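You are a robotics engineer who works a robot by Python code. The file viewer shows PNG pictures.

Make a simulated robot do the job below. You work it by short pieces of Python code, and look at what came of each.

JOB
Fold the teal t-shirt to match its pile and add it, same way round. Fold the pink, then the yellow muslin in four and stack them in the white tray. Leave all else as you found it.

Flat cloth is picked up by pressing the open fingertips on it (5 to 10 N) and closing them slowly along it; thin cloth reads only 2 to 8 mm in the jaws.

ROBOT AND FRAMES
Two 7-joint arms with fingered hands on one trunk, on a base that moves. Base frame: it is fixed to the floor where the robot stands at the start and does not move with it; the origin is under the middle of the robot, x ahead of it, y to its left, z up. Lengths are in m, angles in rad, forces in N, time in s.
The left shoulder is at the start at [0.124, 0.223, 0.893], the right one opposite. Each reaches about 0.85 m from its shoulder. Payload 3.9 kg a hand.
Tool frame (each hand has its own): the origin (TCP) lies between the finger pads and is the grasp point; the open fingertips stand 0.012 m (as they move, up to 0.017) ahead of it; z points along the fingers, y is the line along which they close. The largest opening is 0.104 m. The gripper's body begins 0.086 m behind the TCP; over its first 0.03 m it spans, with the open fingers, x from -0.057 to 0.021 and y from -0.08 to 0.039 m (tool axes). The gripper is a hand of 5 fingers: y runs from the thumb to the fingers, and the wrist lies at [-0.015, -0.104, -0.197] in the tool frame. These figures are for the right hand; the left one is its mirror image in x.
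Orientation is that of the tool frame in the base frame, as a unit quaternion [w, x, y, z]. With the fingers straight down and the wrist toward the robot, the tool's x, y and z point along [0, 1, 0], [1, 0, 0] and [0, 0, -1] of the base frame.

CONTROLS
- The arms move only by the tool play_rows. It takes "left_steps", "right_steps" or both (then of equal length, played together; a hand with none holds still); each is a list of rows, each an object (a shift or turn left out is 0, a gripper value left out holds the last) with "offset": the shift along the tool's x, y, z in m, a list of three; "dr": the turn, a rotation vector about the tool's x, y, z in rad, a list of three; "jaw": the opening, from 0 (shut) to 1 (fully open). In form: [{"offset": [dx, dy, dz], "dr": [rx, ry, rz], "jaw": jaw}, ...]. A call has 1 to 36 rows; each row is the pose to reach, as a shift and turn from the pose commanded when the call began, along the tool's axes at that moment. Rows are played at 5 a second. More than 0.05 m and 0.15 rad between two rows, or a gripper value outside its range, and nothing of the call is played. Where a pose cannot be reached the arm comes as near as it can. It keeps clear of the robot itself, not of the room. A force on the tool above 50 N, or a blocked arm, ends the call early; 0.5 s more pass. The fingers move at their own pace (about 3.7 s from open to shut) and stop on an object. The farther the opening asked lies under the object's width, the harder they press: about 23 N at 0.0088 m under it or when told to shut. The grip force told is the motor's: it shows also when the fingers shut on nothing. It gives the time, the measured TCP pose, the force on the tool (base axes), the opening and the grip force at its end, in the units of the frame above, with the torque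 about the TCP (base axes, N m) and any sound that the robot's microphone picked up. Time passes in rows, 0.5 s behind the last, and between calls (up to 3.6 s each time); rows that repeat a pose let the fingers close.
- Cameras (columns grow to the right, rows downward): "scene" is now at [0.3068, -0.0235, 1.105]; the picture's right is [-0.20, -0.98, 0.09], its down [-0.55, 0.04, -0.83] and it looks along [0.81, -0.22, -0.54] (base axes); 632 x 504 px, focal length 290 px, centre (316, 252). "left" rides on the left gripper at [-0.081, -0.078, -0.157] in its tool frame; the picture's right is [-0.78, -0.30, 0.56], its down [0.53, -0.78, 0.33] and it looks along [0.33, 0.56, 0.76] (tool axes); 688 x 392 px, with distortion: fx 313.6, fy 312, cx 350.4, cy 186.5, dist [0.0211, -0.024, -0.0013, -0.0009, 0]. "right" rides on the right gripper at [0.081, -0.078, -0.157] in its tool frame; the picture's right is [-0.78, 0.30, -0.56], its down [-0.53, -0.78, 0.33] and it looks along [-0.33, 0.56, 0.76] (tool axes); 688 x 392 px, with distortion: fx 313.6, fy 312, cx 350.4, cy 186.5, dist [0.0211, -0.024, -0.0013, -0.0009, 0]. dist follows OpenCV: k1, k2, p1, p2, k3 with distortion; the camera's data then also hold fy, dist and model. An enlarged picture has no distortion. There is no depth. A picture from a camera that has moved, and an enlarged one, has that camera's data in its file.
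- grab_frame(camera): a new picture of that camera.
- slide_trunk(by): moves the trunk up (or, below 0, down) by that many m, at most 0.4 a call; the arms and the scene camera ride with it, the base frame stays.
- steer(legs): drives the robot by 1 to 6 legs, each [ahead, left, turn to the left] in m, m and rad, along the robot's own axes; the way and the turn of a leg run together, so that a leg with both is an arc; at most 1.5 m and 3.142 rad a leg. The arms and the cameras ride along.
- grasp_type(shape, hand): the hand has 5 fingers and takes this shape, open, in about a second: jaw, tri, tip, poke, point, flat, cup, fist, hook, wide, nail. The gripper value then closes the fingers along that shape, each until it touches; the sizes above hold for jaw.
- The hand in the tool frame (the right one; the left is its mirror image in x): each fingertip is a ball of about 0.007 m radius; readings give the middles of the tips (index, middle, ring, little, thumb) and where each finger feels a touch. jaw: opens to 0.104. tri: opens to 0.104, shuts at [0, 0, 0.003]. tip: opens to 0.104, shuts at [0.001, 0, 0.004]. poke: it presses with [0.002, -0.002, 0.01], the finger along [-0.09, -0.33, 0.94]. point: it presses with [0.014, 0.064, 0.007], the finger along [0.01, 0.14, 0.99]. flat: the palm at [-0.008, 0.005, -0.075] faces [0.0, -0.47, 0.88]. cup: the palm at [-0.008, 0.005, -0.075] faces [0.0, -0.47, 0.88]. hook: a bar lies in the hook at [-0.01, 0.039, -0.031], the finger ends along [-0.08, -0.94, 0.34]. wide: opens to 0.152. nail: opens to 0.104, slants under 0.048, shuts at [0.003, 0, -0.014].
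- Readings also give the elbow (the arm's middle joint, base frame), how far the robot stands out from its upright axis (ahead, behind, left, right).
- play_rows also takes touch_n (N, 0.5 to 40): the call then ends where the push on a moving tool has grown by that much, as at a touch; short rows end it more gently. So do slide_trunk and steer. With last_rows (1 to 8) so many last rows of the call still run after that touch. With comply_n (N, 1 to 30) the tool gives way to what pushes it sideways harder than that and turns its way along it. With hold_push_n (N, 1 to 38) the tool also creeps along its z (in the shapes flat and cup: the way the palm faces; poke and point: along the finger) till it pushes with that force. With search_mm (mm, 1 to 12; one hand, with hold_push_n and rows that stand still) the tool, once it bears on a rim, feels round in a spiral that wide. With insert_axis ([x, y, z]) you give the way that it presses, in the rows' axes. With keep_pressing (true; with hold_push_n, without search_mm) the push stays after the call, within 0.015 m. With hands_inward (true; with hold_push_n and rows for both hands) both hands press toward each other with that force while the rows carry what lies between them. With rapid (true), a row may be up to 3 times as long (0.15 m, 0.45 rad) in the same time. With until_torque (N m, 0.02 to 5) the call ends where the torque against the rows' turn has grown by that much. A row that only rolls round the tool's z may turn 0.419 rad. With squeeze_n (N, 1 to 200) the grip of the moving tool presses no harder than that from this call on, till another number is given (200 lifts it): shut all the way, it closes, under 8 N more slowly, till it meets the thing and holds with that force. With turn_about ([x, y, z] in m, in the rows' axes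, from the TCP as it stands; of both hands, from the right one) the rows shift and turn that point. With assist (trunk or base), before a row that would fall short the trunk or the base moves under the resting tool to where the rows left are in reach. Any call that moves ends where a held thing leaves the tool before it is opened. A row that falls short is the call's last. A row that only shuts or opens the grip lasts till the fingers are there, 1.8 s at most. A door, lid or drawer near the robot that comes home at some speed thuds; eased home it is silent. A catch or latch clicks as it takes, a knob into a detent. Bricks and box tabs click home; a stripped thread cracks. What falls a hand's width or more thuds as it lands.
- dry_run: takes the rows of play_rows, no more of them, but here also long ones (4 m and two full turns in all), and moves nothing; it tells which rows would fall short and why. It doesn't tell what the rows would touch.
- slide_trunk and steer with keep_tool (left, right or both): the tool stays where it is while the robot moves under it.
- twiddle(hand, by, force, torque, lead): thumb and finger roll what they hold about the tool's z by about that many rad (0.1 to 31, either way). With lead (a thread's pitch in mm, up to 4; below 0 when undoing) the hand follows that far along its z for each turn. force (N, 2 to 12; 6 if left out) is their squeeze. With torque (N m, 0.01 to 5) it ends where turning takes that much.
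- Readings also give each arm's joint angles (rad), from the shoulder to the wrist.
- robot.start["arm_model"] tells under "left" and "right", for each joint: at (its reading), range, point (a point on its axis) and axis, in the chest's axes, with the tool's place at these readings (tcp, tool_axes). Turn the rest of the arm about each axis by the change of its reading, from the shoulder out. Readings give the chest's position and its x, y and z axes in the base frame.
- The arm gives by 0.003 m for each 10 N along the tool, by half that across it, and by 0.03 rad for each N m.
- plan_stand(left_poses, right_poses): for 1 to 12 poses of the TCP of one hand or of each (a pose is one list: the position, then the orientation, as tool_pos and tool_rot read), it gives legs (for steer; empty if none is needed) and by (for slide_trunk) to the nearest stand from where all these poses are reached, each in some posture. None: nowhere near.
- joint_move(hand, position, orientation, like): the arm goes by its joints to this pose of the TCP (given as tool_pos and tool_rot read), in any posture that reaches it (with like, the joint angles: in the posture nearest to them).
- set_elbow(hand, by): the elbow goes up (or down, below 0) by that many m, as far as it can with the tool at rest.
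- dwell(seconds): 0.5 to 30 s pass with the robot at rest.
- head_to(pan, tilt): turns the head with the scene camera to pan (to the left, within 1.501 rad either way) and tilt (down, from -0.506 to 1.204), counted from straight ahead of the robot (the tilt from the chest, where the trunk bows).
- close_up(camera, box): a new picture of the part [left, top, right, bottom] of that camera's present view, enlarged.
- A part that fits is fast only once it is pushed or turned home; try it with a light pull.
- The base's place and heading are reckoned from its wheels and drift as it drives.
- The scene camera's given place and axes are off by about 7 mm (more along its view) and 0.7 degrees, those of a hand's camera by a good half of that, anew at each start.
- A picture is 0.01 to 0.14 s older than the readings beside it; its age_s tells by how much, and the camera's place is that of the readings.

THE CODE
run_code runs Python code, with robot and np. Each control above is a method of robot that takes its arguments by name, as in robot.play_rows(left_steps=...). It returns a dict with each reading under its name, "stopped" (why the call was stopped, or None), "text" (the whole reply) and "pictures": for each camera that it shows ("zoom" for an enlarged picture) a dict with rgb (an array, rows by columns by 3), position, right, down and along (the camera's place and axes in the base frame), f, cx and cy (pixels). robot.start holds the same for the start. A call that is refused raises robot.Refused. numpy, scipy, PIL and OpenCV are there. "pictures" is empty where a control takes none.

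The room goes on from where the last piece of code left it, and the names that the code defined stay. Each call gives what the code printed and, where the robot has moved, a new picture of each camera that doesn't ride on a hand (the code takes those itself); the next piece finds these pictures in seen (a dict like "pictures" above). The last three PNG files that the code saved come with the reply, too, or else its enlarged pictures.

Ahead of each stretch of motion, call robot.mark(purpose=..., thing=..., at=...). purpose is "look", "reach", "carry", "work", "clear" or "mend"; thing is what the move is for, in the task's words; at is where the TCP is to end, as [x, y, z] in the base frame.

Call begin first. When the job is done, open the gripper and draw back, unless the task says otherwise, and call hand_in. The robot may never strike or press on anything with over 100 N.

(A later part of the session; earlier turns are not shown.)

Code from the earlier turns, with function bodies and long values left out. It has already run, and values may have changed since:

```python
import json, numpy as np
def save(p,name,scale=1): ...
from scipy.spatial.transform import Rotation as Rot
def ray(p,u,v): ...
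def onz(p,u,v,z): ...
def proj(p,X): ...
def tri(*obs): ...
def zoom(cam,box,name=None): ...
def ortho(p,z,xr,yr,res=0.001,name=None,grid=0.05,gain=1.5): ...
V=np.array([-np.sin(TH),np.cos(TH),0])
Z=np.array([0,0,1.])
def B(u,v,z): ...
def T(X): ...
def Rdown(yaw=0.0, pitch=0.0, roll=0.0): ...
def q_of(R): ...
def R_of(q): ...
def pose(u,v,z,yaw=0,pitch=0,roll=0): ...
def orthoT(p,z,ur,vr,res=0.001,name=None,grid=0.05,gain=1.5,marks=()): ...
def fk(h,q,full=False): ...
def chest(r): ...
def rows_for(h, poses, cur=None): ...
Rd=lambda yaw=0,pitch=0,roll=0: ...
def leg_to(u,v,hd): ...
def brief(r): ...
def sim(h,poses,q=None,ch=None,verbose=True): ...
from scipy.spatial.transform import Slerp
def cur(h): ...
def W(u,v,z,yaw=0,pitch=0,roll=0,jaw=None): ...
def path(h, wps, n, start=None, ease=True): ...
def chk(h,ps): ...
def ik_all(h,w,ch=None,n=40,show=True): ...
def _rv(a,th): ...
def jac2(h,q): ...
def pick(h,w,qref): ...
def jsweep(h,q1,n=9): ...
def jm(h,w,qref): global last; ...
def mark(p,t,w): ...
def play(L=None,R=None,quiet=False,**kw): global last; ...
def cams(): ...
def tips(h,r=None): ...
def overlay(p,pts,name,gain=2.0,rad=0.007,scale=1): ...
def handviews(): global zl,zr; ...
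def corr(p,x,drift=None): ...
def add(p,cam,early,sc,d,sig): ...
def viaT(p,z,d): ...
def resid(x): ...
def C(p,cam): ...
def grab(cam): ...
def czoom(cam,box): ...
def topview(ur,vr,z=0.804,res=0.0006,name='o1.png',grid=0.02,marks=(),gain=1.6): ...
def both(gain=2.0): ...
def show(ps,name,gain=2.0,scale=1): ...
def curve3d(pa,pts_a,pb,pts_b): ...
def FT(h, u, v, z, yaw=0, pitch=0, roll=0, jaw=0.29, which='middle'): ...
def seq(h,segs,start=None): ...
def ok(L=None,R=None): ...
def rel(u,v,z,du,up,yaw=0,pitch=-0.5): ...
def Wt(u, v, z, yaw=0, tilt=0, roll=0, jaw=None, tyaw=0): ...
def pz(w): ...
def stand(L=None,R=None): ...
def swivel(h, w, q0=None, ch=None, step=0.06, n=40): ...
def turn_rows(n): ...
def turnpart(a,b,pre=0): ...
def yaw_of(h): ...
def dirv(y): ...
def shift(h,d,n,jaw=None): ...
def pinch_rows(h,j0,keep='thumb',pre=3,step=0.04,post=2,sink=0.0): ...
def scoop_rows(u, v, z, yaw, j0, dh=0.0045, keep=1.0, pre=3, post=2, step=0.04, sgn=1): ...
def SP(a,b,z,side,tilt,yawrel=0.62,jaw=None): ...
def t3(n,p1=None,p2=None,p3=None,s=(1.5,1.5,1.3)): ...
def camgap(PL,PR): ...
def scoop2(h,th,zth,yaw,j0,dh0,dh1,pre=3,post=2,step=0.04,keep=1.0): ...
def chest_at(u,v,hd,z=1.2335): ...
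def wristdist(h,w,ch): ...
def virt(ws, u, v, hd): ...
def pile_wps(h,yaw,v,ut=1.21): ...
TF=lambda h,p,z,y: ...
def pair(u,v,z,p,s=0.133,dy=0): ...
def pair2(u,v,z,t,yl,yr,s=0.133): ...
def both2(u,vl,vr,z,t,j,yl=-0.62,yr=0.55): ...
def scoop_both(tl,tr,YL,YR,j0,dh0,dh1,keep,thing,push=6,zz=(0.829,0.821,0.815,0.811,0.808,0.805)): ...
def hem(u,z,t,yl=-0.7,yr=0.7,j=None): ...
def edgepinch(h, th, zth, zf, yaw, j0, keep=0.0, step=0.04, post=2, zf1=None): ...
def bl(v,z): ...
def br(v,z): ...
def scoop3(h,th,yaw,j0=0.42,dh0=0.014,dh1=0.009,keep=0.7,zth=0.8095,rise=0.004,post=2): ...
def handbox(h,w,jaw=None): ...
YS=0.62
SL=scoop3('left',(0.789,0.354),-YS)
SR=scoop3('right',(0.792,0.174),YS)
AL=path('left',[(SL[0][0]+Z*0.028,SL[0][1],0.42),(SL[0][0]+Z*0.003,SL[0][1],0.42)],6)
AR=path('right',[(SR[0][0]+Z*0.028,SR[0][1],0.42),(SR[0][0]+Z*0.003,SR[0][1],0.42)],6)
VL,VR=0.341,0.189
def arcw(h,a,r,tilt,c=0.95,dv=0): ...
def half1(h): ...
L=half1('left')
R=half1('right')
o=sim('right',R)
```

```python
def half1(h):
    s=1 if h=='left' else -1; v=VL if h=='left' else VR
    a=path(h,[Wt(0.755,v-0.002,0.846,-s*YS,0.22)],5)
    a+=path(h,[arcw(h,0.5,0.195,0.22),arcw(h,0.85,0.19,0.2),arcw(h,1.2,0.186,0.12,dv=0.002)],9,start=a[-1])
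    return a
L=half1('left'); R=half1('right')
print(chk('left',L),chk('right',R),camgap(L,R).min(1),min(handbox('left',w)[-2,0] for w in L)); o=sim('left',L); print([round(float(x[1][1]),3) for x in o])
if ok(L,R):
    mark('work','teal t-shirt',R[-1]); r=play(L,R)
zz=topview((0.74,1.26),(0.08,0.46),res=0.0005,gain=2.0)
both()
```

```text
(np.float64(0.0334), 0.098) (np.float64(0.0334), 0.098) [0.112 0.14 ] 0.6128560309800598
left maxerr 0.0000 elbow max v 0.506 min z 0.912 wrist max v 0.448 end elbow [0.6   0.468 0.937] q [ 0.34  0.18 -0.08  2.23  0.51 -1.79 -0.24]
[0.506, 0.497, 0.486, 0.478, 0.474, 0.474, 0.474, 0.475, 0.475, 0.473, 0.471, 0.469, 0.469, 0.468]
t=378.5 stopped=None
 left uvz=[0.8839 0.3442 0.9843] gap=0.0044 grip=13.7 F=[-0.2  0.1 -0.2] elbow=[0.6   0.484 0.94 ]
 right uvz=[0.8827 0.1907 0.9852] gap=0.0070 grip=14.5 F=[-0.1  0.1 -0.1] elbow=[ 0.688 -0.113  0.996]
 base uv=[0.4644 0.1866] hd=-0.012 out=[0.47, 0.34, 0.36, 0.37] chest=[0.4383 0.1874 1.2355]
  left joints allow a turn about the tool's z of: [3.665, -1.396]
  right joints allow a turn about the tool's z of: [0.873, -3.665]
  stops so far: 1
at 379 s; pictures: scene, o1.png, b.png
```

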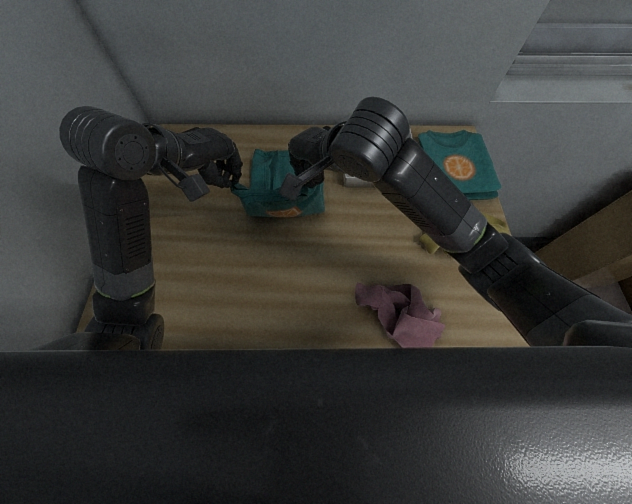

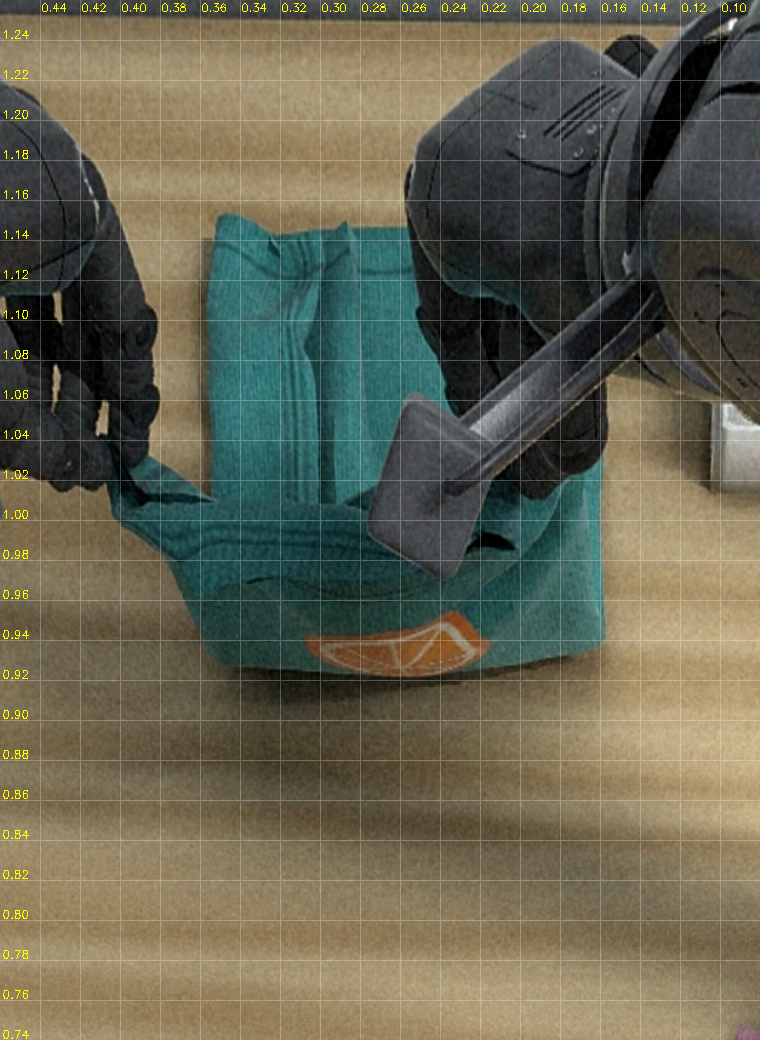

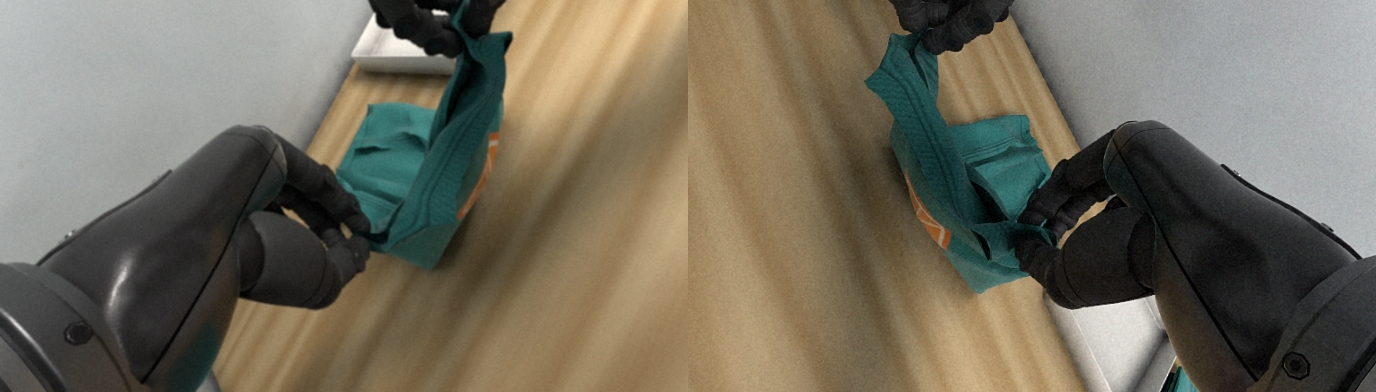

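```python
robot.mark(purpose='work',thing='teal t-shirt',at=[float(a) for a in B(1.015,0.19,0.985)])
r=robot.steer(legs=[leg_to(0.595,0.183,-0.012)]); last=r; brief(r)
zz=topview((0.78,1.26),(0.08,0.46),res=0.0005,gain=2.0)
both()
```

```text
t=380.9 stopped=None
 left uvz=[1.0122 0.3399 0.9836] gap=0.0044 grip=14.3 F=[ 0.   0.3 -0.2] elbow=[0.727 0.481 0.94 ]
 right uvz=[1.0114 0.1865 0.9846] gap=0.0070 grip=13.7 F=[-0.1  0.2  0.2] elbow=[ 0.816 -0.115  0.997]
 base uv=[0.5939 0.1855] hd=-0.005 out=[0.47, 0.33, 0.36, 0.37] chest=[0.567  0.1838 1.2355]
  stops so far: 1
at 381 s; pictures: scene, o1.png, b.png
```

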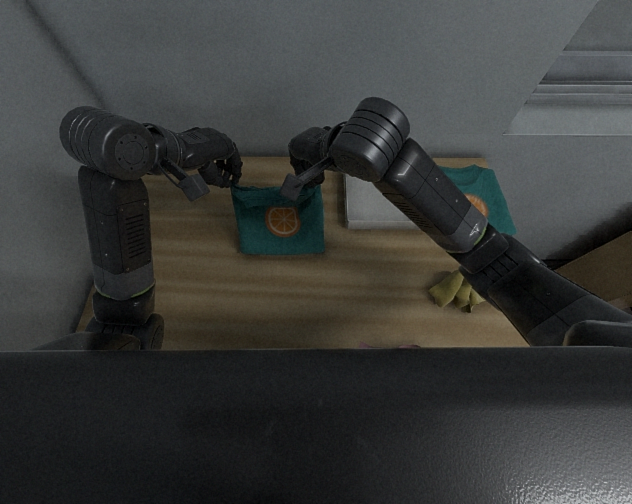

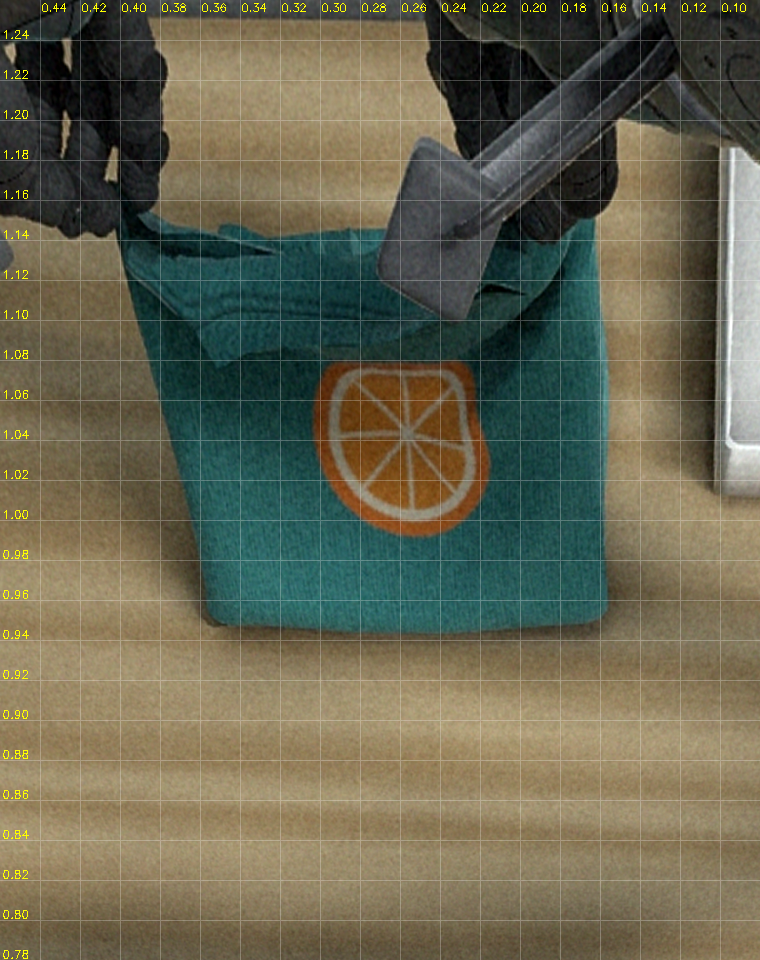

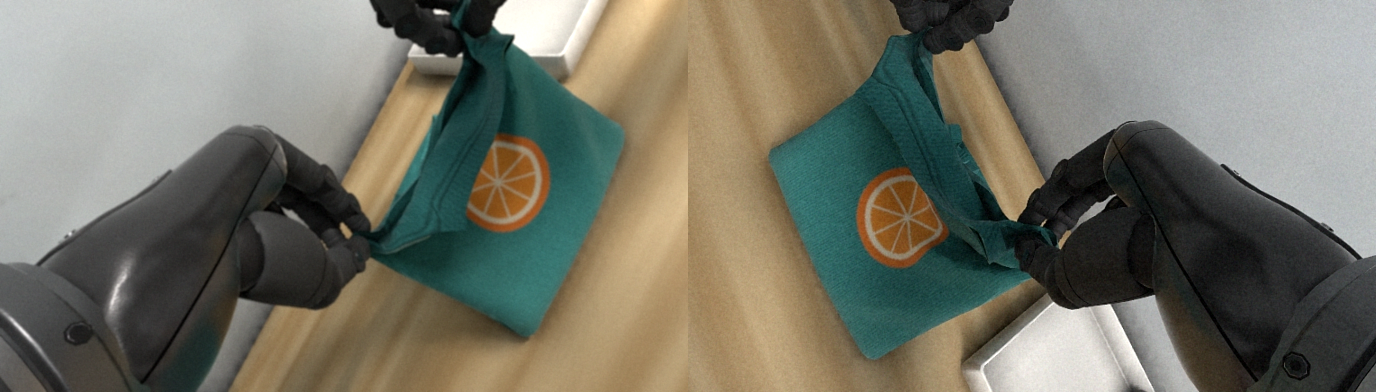

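```python
def half2(h):
    s=1 if h=='left' else -1; v=0.345 if h=='left' else 0.190
    return path(h,[Wt(1.064,v,0.960,-s*YS,-0.05),Wt(1.110,v,0.910,-s*YS,-0.22),Wt(1.130,v,0.862,-s*YS,-0.35)],9)
L=half2('left'); R=half2('right')
print(chk('left',L),chk('right',R),camgap(L,R).min(1),handbox('left',L[-1]).max(0)); o=sim('left',L); print([round(float(x[1][1]),3) for x in o]); o=sim('right',R)
if ok(L,R):
    mark('work','teal t-shirt',R[-1]); r=play(L,R)
zz=topview((0.88,1.26),(0.08,0.46),res=0.0005,gain=2.0)
both()
```

```text
(np.float64(0.0302), 0.073) (np.float64(0.0303), 0.074) [0.115 0.154] [1.2288 0.4317 1.0731]
left maxerr 0.0000 elbow max v 0.480 min z 0.944 wrist max v 0.418 end elbow [0.833 0.451 1.002] q [ 0.72  0.15 -0.19  1.19  0.57 -1.62 -0.37]
[0.48, 0.479, 0.476, 0.472, 0.466, 0.461, 0.456, 0.453, 0.451]
right maxerr 0.0000 elbow max v -0.041 min z 1.000 wrist max v 0.117 end elbow [ 0.869 -0.041  1.043] q [ 0.91  0.04 -0.74  1.02  0.78 -1.37  0.03]
t=383.7 stopped=None
 left uvz=[1.1285 0.345  0.8624] gap=0.0044 grip=14.1 F=[-0.4  0.3  0.1] elbow=[0.831 0.473 1.007]
 right uvz=[1.1293 0.1902 0.8625] gap=0.0068 grip=13.6 F=[ 0.1 -0.1 -0.1] elbow=[ 0.871 -0.05   1.046]
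 base uv=[0.5938 0.1855] hd=-0.005 out=[0.62, 0.33, 0.36, 0.31] chest=[0.5671 0.184  1.2359]
  left joints allow a turn about the tool's z of: [0.873, -2.094]
  right joints allow a turn about the tool's z of: [1.396, -0.698]
  stops so far: 1
at 384 s; pictures: scene, o1.png, b.png
```

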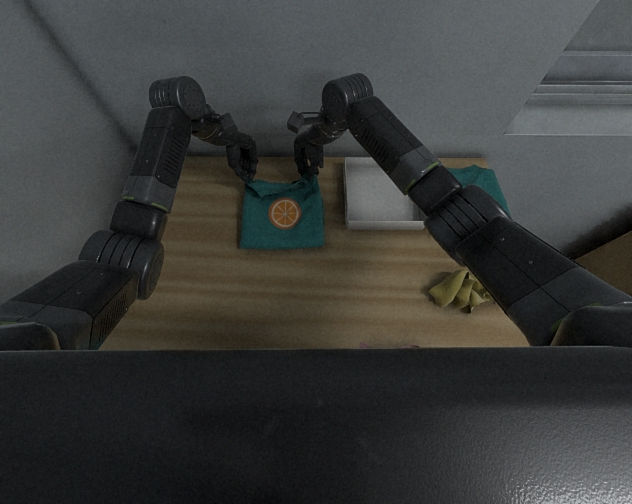

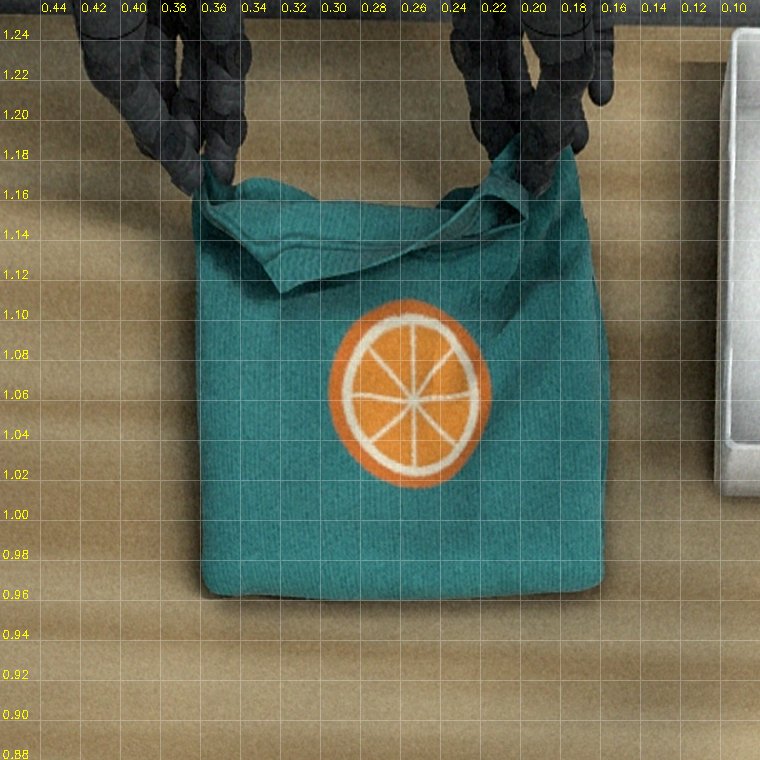

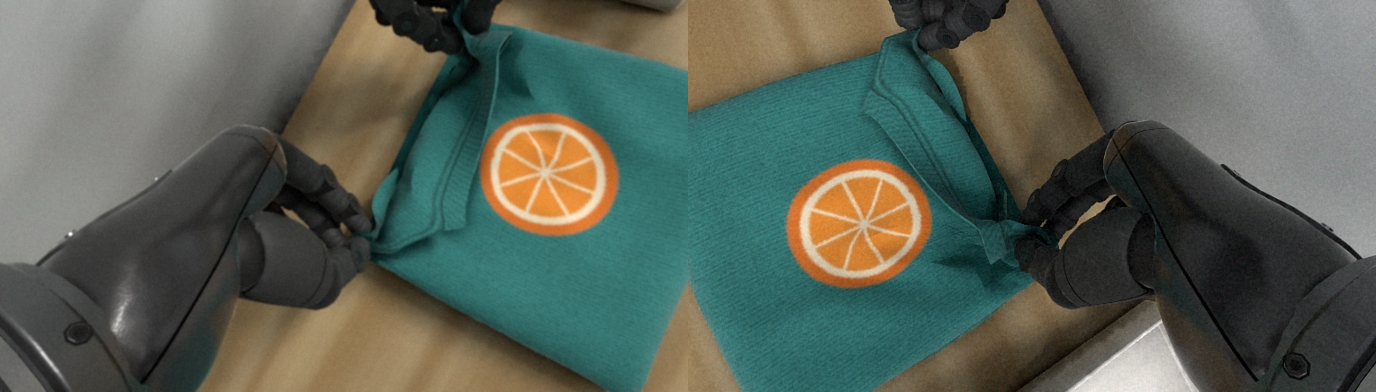

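```python
def half3(h):
    s=1 if h=='left' else -1; v=0.348 if h=='left' else 0.187
    a=path(h,[Wt(1.136,v,0.838,-s*YS,-0.42)],3)
    a+=[(a[-1][0],a[-1][1],0.2)]
    a+=path(h,[Wt(1.142,v+s*0.004,0.865,-s*YS,-0.35,jaw=0.22),Wt(1.12,v+s*0.02,0.905,-s*YS,-0.1,jaw=0.25),Wt(1.07,v+s*0.02,0.915,-s*YS,0,jaw=0.25)],7,start=a[-1])
    return a
L=half3('left'); R=half3('right')
print(chk('left',L),chk('right',R),camgap(L,R).min(1),max(handbox('left',w,0.25).max(0)[0] for w in L))
if ok(L,R):
    mark('clear','teal t-shirt',R[-1]); r=play(L,R)
zz=topview((0.88,1.26),(0.08,0.46),res=0.0005,gain=2.0)
both()
```

```text
(np.float64(0.0217), 0.109) (np.float64(0.0214), 0.109) [0.117 0.156] 1.242634631599478
t=387.7 stopped=None
 left uvz=[1.0705 0.3671 0.9161] gap=0.0244 grip=0.1 F=[-0.3  0.3  0. ] elbow=[0.747 0.522 0.963]
 right uvz=[1.0697 0.1673 0.9159] gap=0.0256 grip=0.0 F=[-0.5 -0.2  0.3] elbow=[ 0.818 -0.126  1.003]
 base uv=[0.5938 0.1855] hd=-0.005 out=[0.54, 0.33, 0.41, 0.38] chest=[0.5661 0.184  1.2359]
  left joints allow a turn about the tool's z of: [3.142, -1.745]
  right joints allow a turn about the tool's z of: [1.396, -3.142]
  stops so far: 1
at 388 s; pictures: scene, o1.png, b.png
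```

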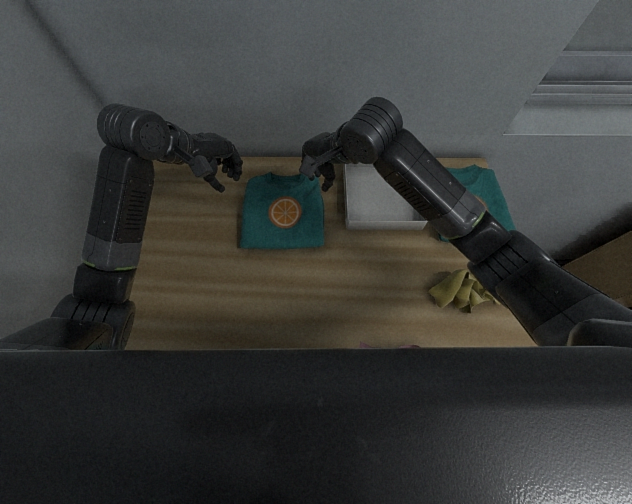

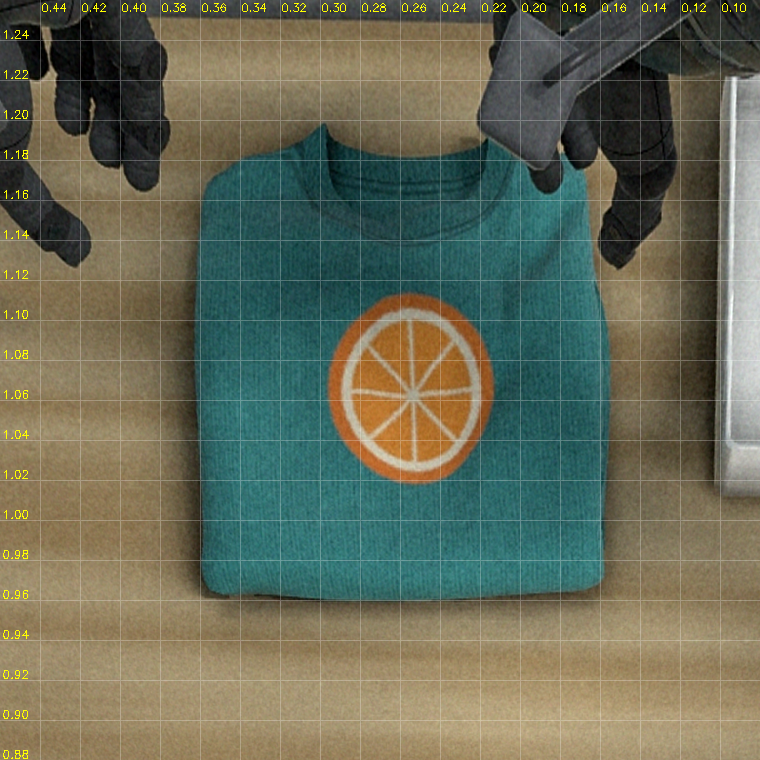

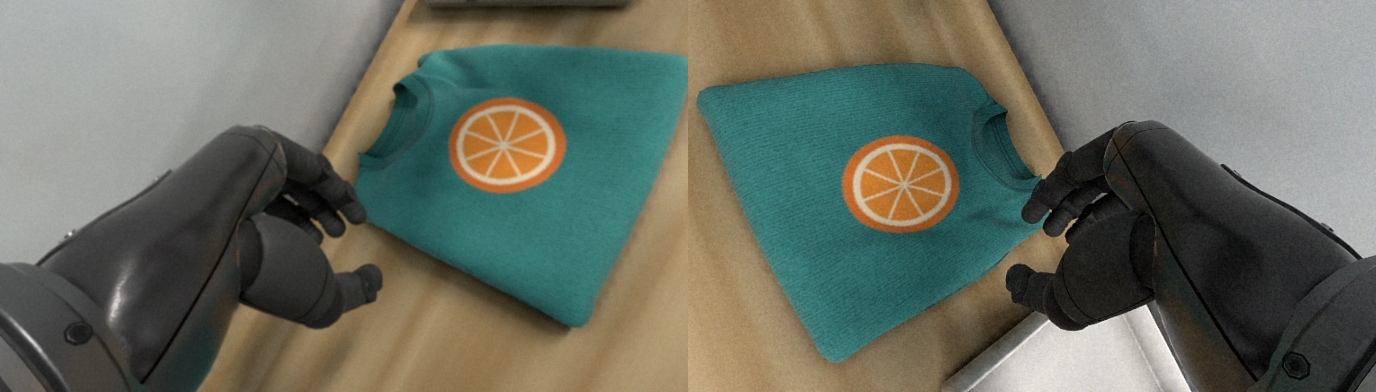

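```python
pl=grab('left'); pr=grab('right')
for n,a,b in [('print centre',(502,146),(905-688,185)),('L neck pt',(359,153),(1005-688,109)),('R neck pt',(396,85),(1033-688,178)),('near L corner',(580,323),(700-688,95))]:
    X,e=tri((pl,*a),(pr,*b)); print(n,T(X),e)
zl=czoom('left',[340,190,610,345]); zr=czoom('right',[120,170,400,370]); show([zl,zr],'z.png',gain=2.4)
zs=czoom('scene',[225,160,340,260]); show([zs],'s.png',gain=2.4,scale=1.3)
```

```text
print centre [1.0511 0.2507 0.8174] [0.0014, 0.0014]
L neck pt [1.1864 0.2968 0.8149] [0.0011, 0.0011]
R neck pt [1.1779 0.2142 0.8176] [0.0045, 0.0045]
near L corner [0.959  0.3485 0.8206] [0.0016, 0.0016]
at 388 s; pictures: z.png, s.png
```

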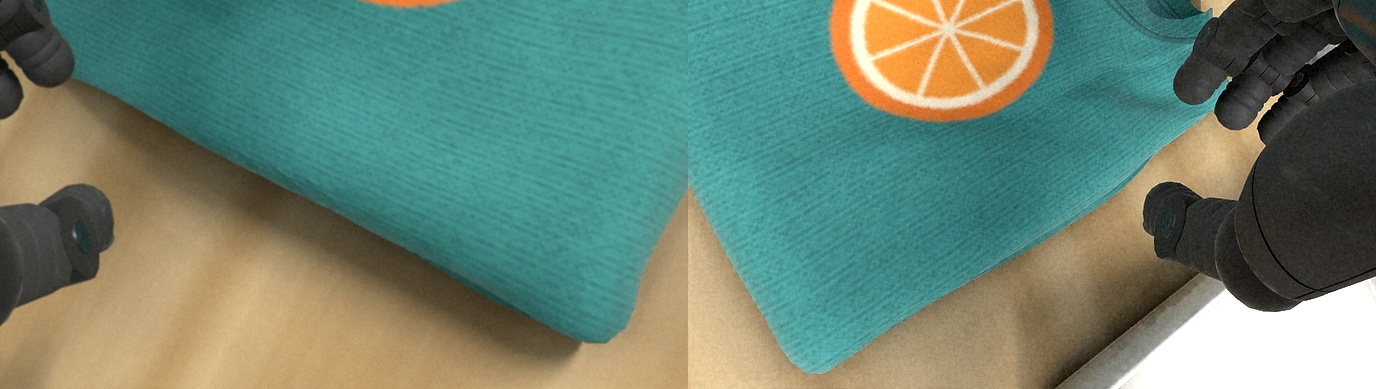

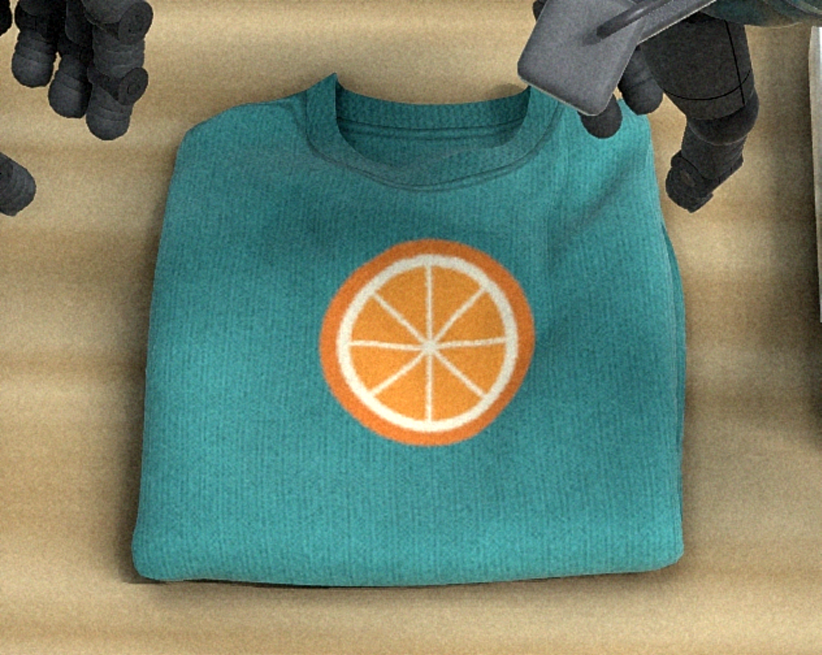

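```python
YT=1.1
SL=scoop3('left',(1.094,0.371),-YT,j0=0.44,dh0=0.011,dh1=0.008,keep=0.85,rise=0.002); SR=scoop3('right',(1.094,0.148),YT,j0=0.44,dh0=0.011,dh1=0.008,keep=0.85,rise=0.002)
print(T(SL[-1][0]),T(SR[-1][0]),camgap(SL,SR).min(1))
AL=path('left',[(SL[0][0]+Z*0.035,SL[0][1],0.44),(SL[0][0]+Z*0.003,SL[0][1],0.44)],7); AR=path('right',[(SR[0][0]+Z*0.035,SR[0][1],0.44),(SR[0][0]+Z*0.003,SR[0][1],0.44)],7)
print(chk('left',AL),ok(AL+SL,AR+SR)); o=sim('left',AL+SL); print(handbox('right',SR[0]).round(3))
def Wtp(u,v,z,yaw,pitch,tilt,jaw=None):
    return (B(u,v,z),Rot.from_rotvec(-tilt*V).as_matrix()@Rdown(yaw,pitch,0),jaw)
for st in [(0.594,0.1855,-0.005),(0.60,0.175,-0.1),(0.60,0.175,-0.2)]:
    Lp=[Wtp(1.0,0.32,1.04,-YT,0.3,0.4),Wtp(0.99,0.1,1.05,-YT,0.3,0.4),Wtp(0.99,-0.13,1.05,-YT,0.3,0.4),Wtp(1.07,-0.13,0.97,-YT,0.3,0.3),Wtp(1.125,-0.13,0.875,-YT,0.3,0.1),Wtp(1.125,-0.11,0.865,-YT,0.2,0.0)]
    Rp=[Wtp(1.0,0.19,1.04,YT,0.3,0.4),Wtp(0.99,-0.03,1.05,YT,0.3,0.4),Wtp(0.99,-0.26,1.05,YT,0.3,0.4),Wtp(1.07,-0.26,0.97,YT,0.3,0.3),Wtp(1.125,-0.26,0.875,YT,0.3,0.1),Wtp(1.125,-0.28,0.865,YT,0.2,0.0)]
    print(st,ok(virt(Lp,*st),virt(Rp,*st))); o=sim('left',virt(Lp,*st)); print([x[1].round(2) for x in o]); o=sim('right',virt(Rp,*st))
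```

```text
[1.1154 0.329  0.8184] [1.1154 0.19   0.8184] [0.293 0.139]
(np.float64(0.0222), 0.133) True
left maxerr 0.0003 elbow max v 0.521 min z 0.952 wrist max v 0.494 end elbow [0.745 0.497 0.952] q [ 0.4   0.29 -0.12  1.26  1.3  -1.17 -1.25]
[[1.183 0.194 0.858]
 [1.178 0.186 0.907]
 [1.162 0.154 0.95 ]
 [1.118 0.068 0.933]
 [1.109 0.231 0.858]
 [1.105 0.223 0.907]
 [1.089 0.191 0.95 ]
 [1.045 0.105 0.933]
 [0.988 0.118 0.958]
 [1.058 0.045 0.993]]
left hand would fall short: row 5, 6 (row 5: the arm would meet the robot's body; short by 0.019 m and 0.035 rad; the last pose is in reach with the trunk moved by -0.15 m; with assist the robot looks for a place from which the rows are in reach)
(0.594, 0.1855, -0.005) False
left maxerr 0.0973 elbow max v 0.561 min z 0.942 wrist max v 0.468 end elbow [0.877 0.266 1.12 ] q [ 1.18 -0.38 -1.57  0.31  1.67 -0.5  -0.52]
[array([0.68, 0.56, 0.96]), array([0.75, 0.4 , 0.94]), array([0.81, 0.27, 1.02]), array([0.82, 0.27, 1.03]), array([0.87, 0.27, 1.11]), array([0.88, 0.27, 1.12])]
right maxerr 0.0023 elbow max v -0.203 min z 1.016 wrist max v 0.042 end elbow [ 0.846 -0.232  1.133] q [ 1.19  0.69 -1.71  0.13  2.77 -1.44 -1.92]
right hand would fall short: row 6 (row 6: joint 4 at its end (1 is at the shoulder); short by 0.007 m and 0.035 rad; the last pose is in reach with the trunk moved by -0.15 m; with assist the robot looks for a place from which the rows are in reach)
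(0.6, 0.175, -0.1) False
left maxerr 0.0002 elbow max v 0.584 min z 0.937 wrist max v 0.504 end elbow [0.85  0.274 1.063] q [ 0.91 -0.37 -0.72  0.64  0.67 -0.75 -0.42]
[array([0.64, 0.58, 0.96]), array([0.74, 0.43, 0.94]), array([0.78, 0.28, 0.99]), array([0.8 , 0.29, 1.  ]), array([0.84, 0.28, 1.04]), array([0.85, 0.27, 1.06])]
right maxerr 0.0067 elbow max v -0.168 min z 1.012 wrist max v 0.080 end elbow [ 0.869 -0.201  1.134] q [ 1.16  0.56 -0.8   0.13  1.84 -1.46 -1.86]
right hand would fall short: row 5, 6 (row 5: the arm is stretched; short by 0.009 m and 0.017 rad; the last pose is in reach with the trunk moved by -0.2 m; with assist the robot looks for a place from which the rows are in reach)
(0.6, 0.175, -0.2) False
left maxerr 0.0001 elbow max v 0.595 min z 0.935 wrist max v 0.528 end elbow [0.844 0.308 1.034] q [ 0.83 -0.27 -0.63  0.83  0.55 -0.83 -0.34]
[array([0.6 , 0.59, 0.97]), array([0.73, 0.45, 0.93]), array([0.78, 0.29, 0.98]), array([0.8 , 0.31, 0.99]), array([0.83, 0.31, 1.02]), array([0.84, 0.31, 1.03])]
right maxerr 0.0281 elbow max v -0.141 min z 1.013 wrist max v 0.111 end elbow [ 0.885 -0.17   1.135] q [ 1.19  0.45 -0.83  0.15  1.82 -1.42 -1.83]
at 388 s; pictures: scene
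```

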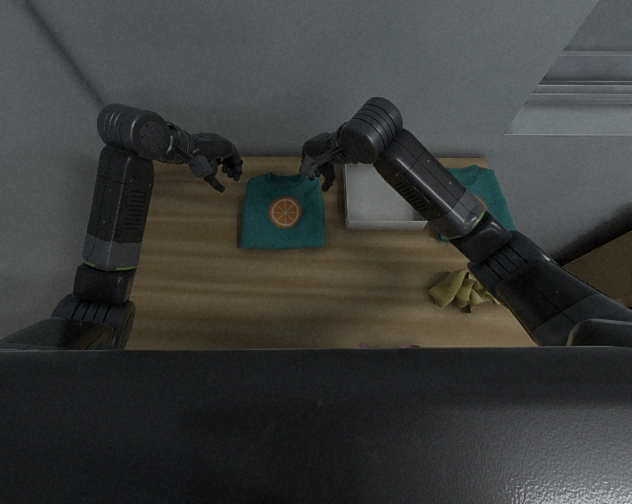

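```python
for st in [(0.60,0.175,-0.06),(0.605,0.175,-0.1),(0.605,0.175,-0.15)]:
  for yr,ti in [(0.95,0.15),(0.8,0.1)]:
    Lp=[Wtp(1.03,0.28,1.04,-YT,0.3,0.4),Wtp(1.0,0.1,1.05,-YT,0.3,0.4),Wtp(0.99,-0.125,1.05,-YT,0.3,0.4),Wtp(1.07,-0.125,0.97,-YT,0.3,0.3),Wtp(1.122,-0.125,0.875,-YT,0.25,ti),Wtp(1.122,-0.11,0.862,-YT,0.1,ti)]
    Rp=[Wtp(1.03,0.14,1.04,YT,0.3,0.4),Wtp(1.0,-0.04,1.05,YT,0.3,0.4),Wtp(0.99,-0.265,1.05,yr,0.3,0.4),Wtp(1.07,-0.265,0.97,yr,0.3,0.3),Wtp(1.122,-0.265,0.875,yr,0.25,ti),Wtp(1.122,-0.28,0.862,yr,0.1,ti)]
    print(st,yr,ti,ok(virt(Lp,*st),virt(Rp,*st))); o=sim('left',virt(Lp,*st)); o=sim('right',virt(Rp,*st))
```

```text
(0.6, 0.175, -0.06) 0.95 0.15 True
left maxerr 0.0003 elbow max v 0.552 min z 0.940 wrist max v 0.455 end elbow [0.856 0.268 1.076] q [ 0.98 -0.38 -1.04  0.63  0.68 -0.68 -0.23]
right maxerr 0.0004 elbow max v -0.217 min z 1.029 wrist max v 0.020 end elbow [ 0.795 -0.296  1.174] q [ 1.3   0.96 -1.85  0.85  2.8  -0.86 -1.8 ]
(0.6, 0.175, -0.06) 0.8 0.1 True
left maxerr 0.0011 elbow max v 0.552 min z 0.940 wrist max v 0.455 end elbow [0.866 0.267 1.095] q [ 1.06 -0.38 -1.19  0.56  0.91 -0.65 -0.22]
right maxerr 0.0002 elbow max v -0.217 min z 1.029 wrist max v 0.020 end elbow [ 0.785 -0.304  1.177] q [ 1.29  1.   -1.81  0.95  2.7  -0.74 -1.58]
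(0.605, 0.175, -0.1) 0.95 0.15 True
left maxerr 0.0002 elbow max v 0.561 min z 0.937 wrist max v 0.466 end elbow [0.838 0.272 1.048] q [ 0.85 -0.38 -0.77  0.75  0.44 -0.78 -0.29]
right maxerr 0.2872 elbow max v -0.207 min z 1.028 wrist max v 0.033 end elbow [ 0.773 -0.311  1.301] q [-1.13  2.12  0.82  1.16  2.84 -0.67 -1.87]
(0.605, 0.175, -0.1) 0.8 0.1 True
left maxerr 0.0003 elbow max v 0.561 min z 0.937 wrist max v 0.466 end elbow [0.845 0.271 1.059] q [ 0.9  -0.38 -0.79  0.69  0.52 -0.79 -0.3 ]
right maxerr 0.0002 elbow max v -0.207 min z 1.028 wrist max v 0.033 end elbow [ 0.801 -0.293  1.18 ] q [ 1.33  0.94 -1.89  0.93  2.76 -0.74 -1.61]
(0.605, 0.175, -0.15) 0.95 0.15 True
left maxerr 0.0002 elbow max v 0.570 min z 0.936 wrist max v 0.480 end elbow [0.835 0.286 1.035] q [ 0.81 -0.34 -0.71  0.83  0.38 -0.83 -0.28]
right maxerr 0.0002 elbow max v -0.192 min z 1.027 wrist max v 0.050 end elbow [ 0.809 -0.248  1.092] q [ 0.91  0.73 -0.76  0.74  1.85 -1.15 -1.55]
(0.605, 0.175, -0.15) 0.8 0.1 True
left maxerr 0.0002 elbow max v 0.570 min z 0.936 wrist max v 0.480 end elbow [0.841 0.284 1.043] q [ 0.84 -0.34 -0.7   0.78  0.43 -0.84 -0.3 ]
right maxerr 0.0002 elbow max v -0.192 min z 1.027 wrist max v 0.050 end elbow [ 0.798 -0.262  1.097] q [ 0.91  0.79 -0.87  0.85  1.89 -1.01 -1.34]
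at 388 s; pictures: scene
```

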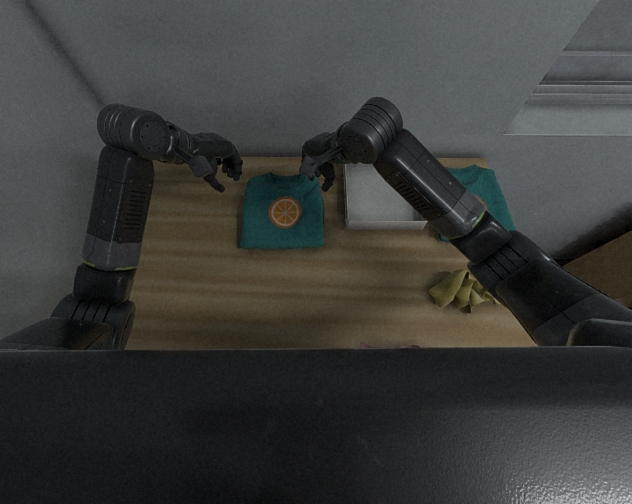

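```python
mark('reach','teal t-shirt',SR[0]); r=play(AL,AR,quiet=True); print(T(tips('left')),T(tips('right')))
L=SL+[(SL[-1][0]+Z*dz+B(0,dv,0),SL[-1][1],0) for dz,dv in((0.008,0.002),(0.02,0.004),(0.034,0.005))]
R=SR+[(SR[-1][0]+Z*dz+B(0,-dv,0),SR[-1][1],0) for dz,dv in((0.008,0.002),(0.02,0.004),(0.034,0.005))]
mark('work','teal t-shirt',R[-1]); r=play(L,R,squeeze_n=18)
zs=czoom('scene',[215,140,350,265]); show([zs],'s.png',gain=2.4,scale=1.3)
both()
```

```text
[[1.1155 0.3138 0.8232]
 [1.1318 0.3224 0.8233]
 [1.1464 0.3304 0.8263]
 [1.1596 0.3378 0.8393]
 [1.0953 0.3702 0.8129]] [[1.1166 0.2044 0.823 ]
 [1.1307 0.196  0.8239]
 [1.1465 0.189  0.8267]
 [1.1598 0.1811 0.8396]
 [1.0944 0.1475 0.8133]]
t=393.3 stopped=None
 left uvz=[1.1156 0.3342 0.8526] gap=0.0096 grip=17.7 F=[-0.3  0.1 -0.3] elbow=[0.747 0.507 0.957]
 right uvz=[1.1157 0.1845 0.8523] gap=0.0070 grip=18.0 F=[-0.3  0.1 -0.3] elbow=[ 0.79  -0.141  0.985]
 base uv=[0.5938 0.1855] hd=-0.005 out=[0.58, 0.33, 0.39, 0.4] chest=[0.5663 0.1838 1.2354]
  left joints allow a turn about the tool's z of: [2.269, -1.396]
  right joints allow a turn about the tool's z of: [1.222, -2.443]
  stops so far: 1
at 394 s; pictures: scene, s.png, b.png
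```

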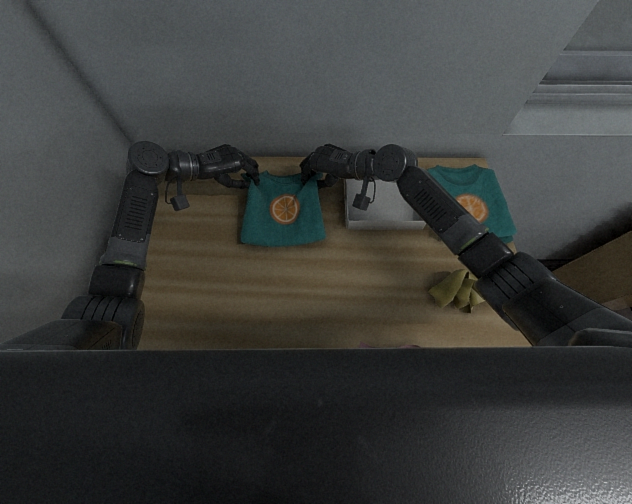

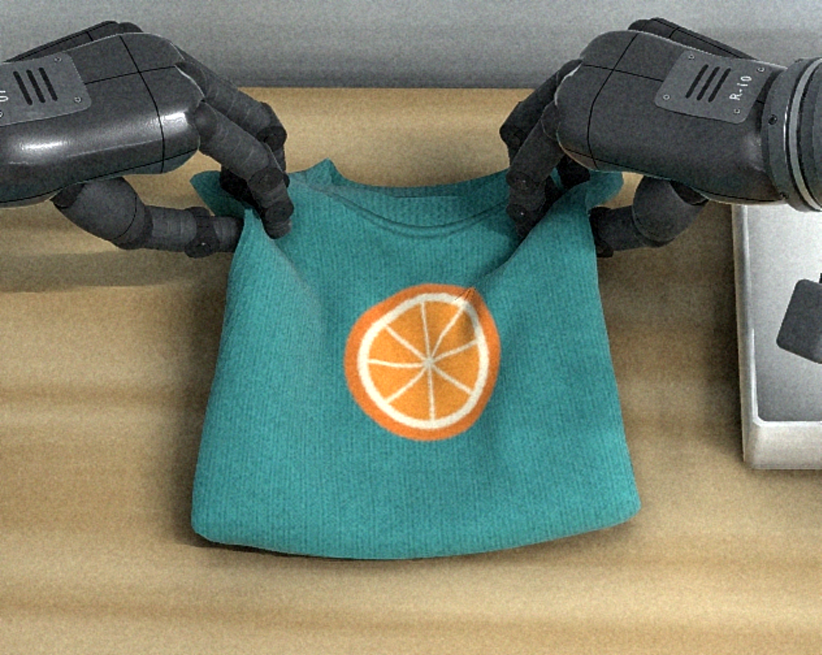

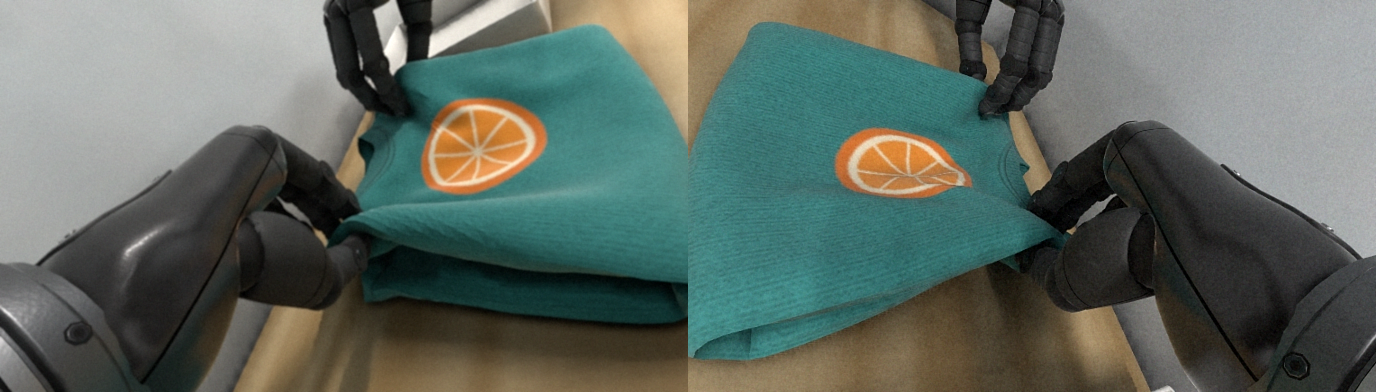

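```python
zl=czoom('left',[300,190,520,330]); zr=czoom('right',[200,190,420,330]); show([zl,zr],'z.png',gain=3.2)
print(T(tips('left')),T(tips('right')))
```

```text
[[1.1175 0.3191 0.8561]
 [1.1304 0.3296 0.8546]
 [1.1438 0.3396 0.8547]
 [1.1556 0.3511 0.8674]
 [1.1131 0.3362 0.852 ]] [[1.1159 0.1977 0.8534]
 [1.1302 0.1903 0.8542]
 [1.1432 0.1774 0.8548]
 [1.1551 0.1667 0.8668]
 [1.1129 0.1808 0.8487]]
at 394 s; pictures: z.png
```

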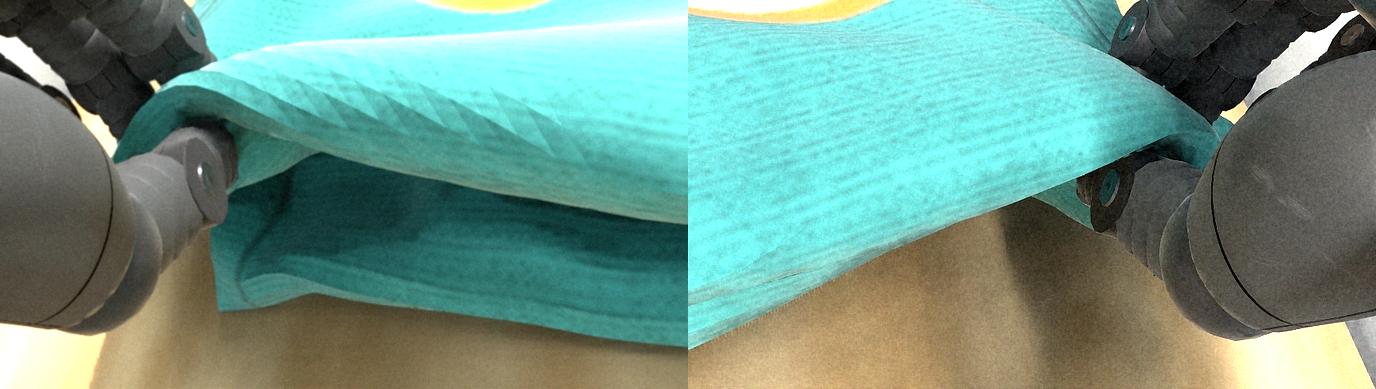

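```python
for n,p,z in [('hem corner',(217,310),0.805),('hem far',(213,230),0.81),('edge dip',(315,293),0.805),('edge mid',(480,315),0.806),('edge near',(680,345),0.806),('hump',(275,275),0.815)]:
    print(n,T(onz(zl,*p,z)))
im=orthoT(grab('left'),0.806,(0.94,1.20),(0.26,0.44),res=0.0003,grid=0.02,gain=3,name='o1.png')
```

```text
hem corner [1.1399 0.3509 0.805 ]
hem far [1.1447 0.3316 0.81  ]
edge dip [1.1114 0.3459 0.805 ]
edge mid [1.0702 0.35   0.806 ]
edge near [1.0347 0.3538 0.806 ]
hump [1.1156 0.3465 0.815 ]
at 394 s; pictures: o1.png
```

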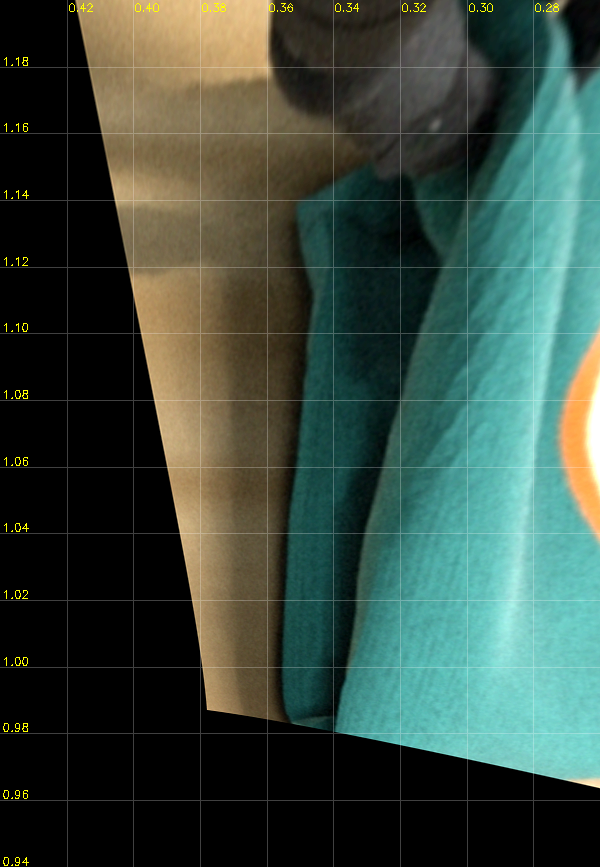

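```python
S2=scoop3('left',(1.090,0.374),-YT,j0=0.48,dh0=0.008,dh1=0.0075,keep=0.9,rise=0.0,zth=0.809)
pl,Rl=cur('left'); pr,Rr=cur('right')
L=path('left',[(SL[-1][0]+B(0,0.006,0.008),SL[-1][1],None)],3)
R=path('right',[(SR[-1][0]+B(0,-0.004,0.005),SR[-1][1],None)],3)
# open with the fingers staying where they are
js=[0.08,0.16,0.24,0.32,0.40,0.48,0.48]
for k,j in enumerate(js):
    f=j/0.48; p=L[2][0]*(1-f)+(S2[0][0]+Z*0.012)*f; Rm=Slerp([0,1],Rot.from_matrix([L[2][1],S2[0][1]]))(f).as_matrix(); L.append((p,Rm,j)); R.append(R[2])
print(chk('left',L))
mark('mend','teal t-shirt',L[-1]); r=play(L,R); print(T(tips('left')))
zl=czoom('left',[290,170,560,350]); zs=czoom('scene',[215,140,350,265]); show([zl,zs],'z.png',gain=2.8)
im=orthoT(grab('left'),0.808,(0.98,1.20),(0.26,0.44),res=0.0003,grid=0.02,gain=3,name='o1.png',marks=[T(t) for t in tips('left')])
```

```text
(np.float64(0.0123), 0.051)
t=396.3 stopped=None
 left uvz=[1.104  0.3456 0.828 ] gap=0.0488 grip=0.1 F=[-0.   0.1 -0.1] elbow=[0.762 0.512 0.967]
 right uvz=[1.1144 0.1862 0.8235] gap=0.0068 grip=18.2 F=[-0.2 -0.4  0.6] elbow=[ 0.785 -0.131  0.978]
 base uv=[0.5938 0.1855] hd=-0.005 out=[0.58, 0.33, 0.4, 0.39] chest=[0.5662 0.1838 1.2357]
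  left joints allow a turn about the tool's z of: [2.094, -1.571]
  right joints allow a turn about the tool's z of: [1.222, -1.92]
  stops so far: 1
[[1.1136 0.3137 0.8276]
 [1.1279 0.3223 0.8282]
 [1.1431 0.3299 0.8321]
 [1.1567 0.3346 0.8447]
 [1.0892 0.3746 0.8199]]
at 396 s; pictures: scene, z.png, o1.png
```

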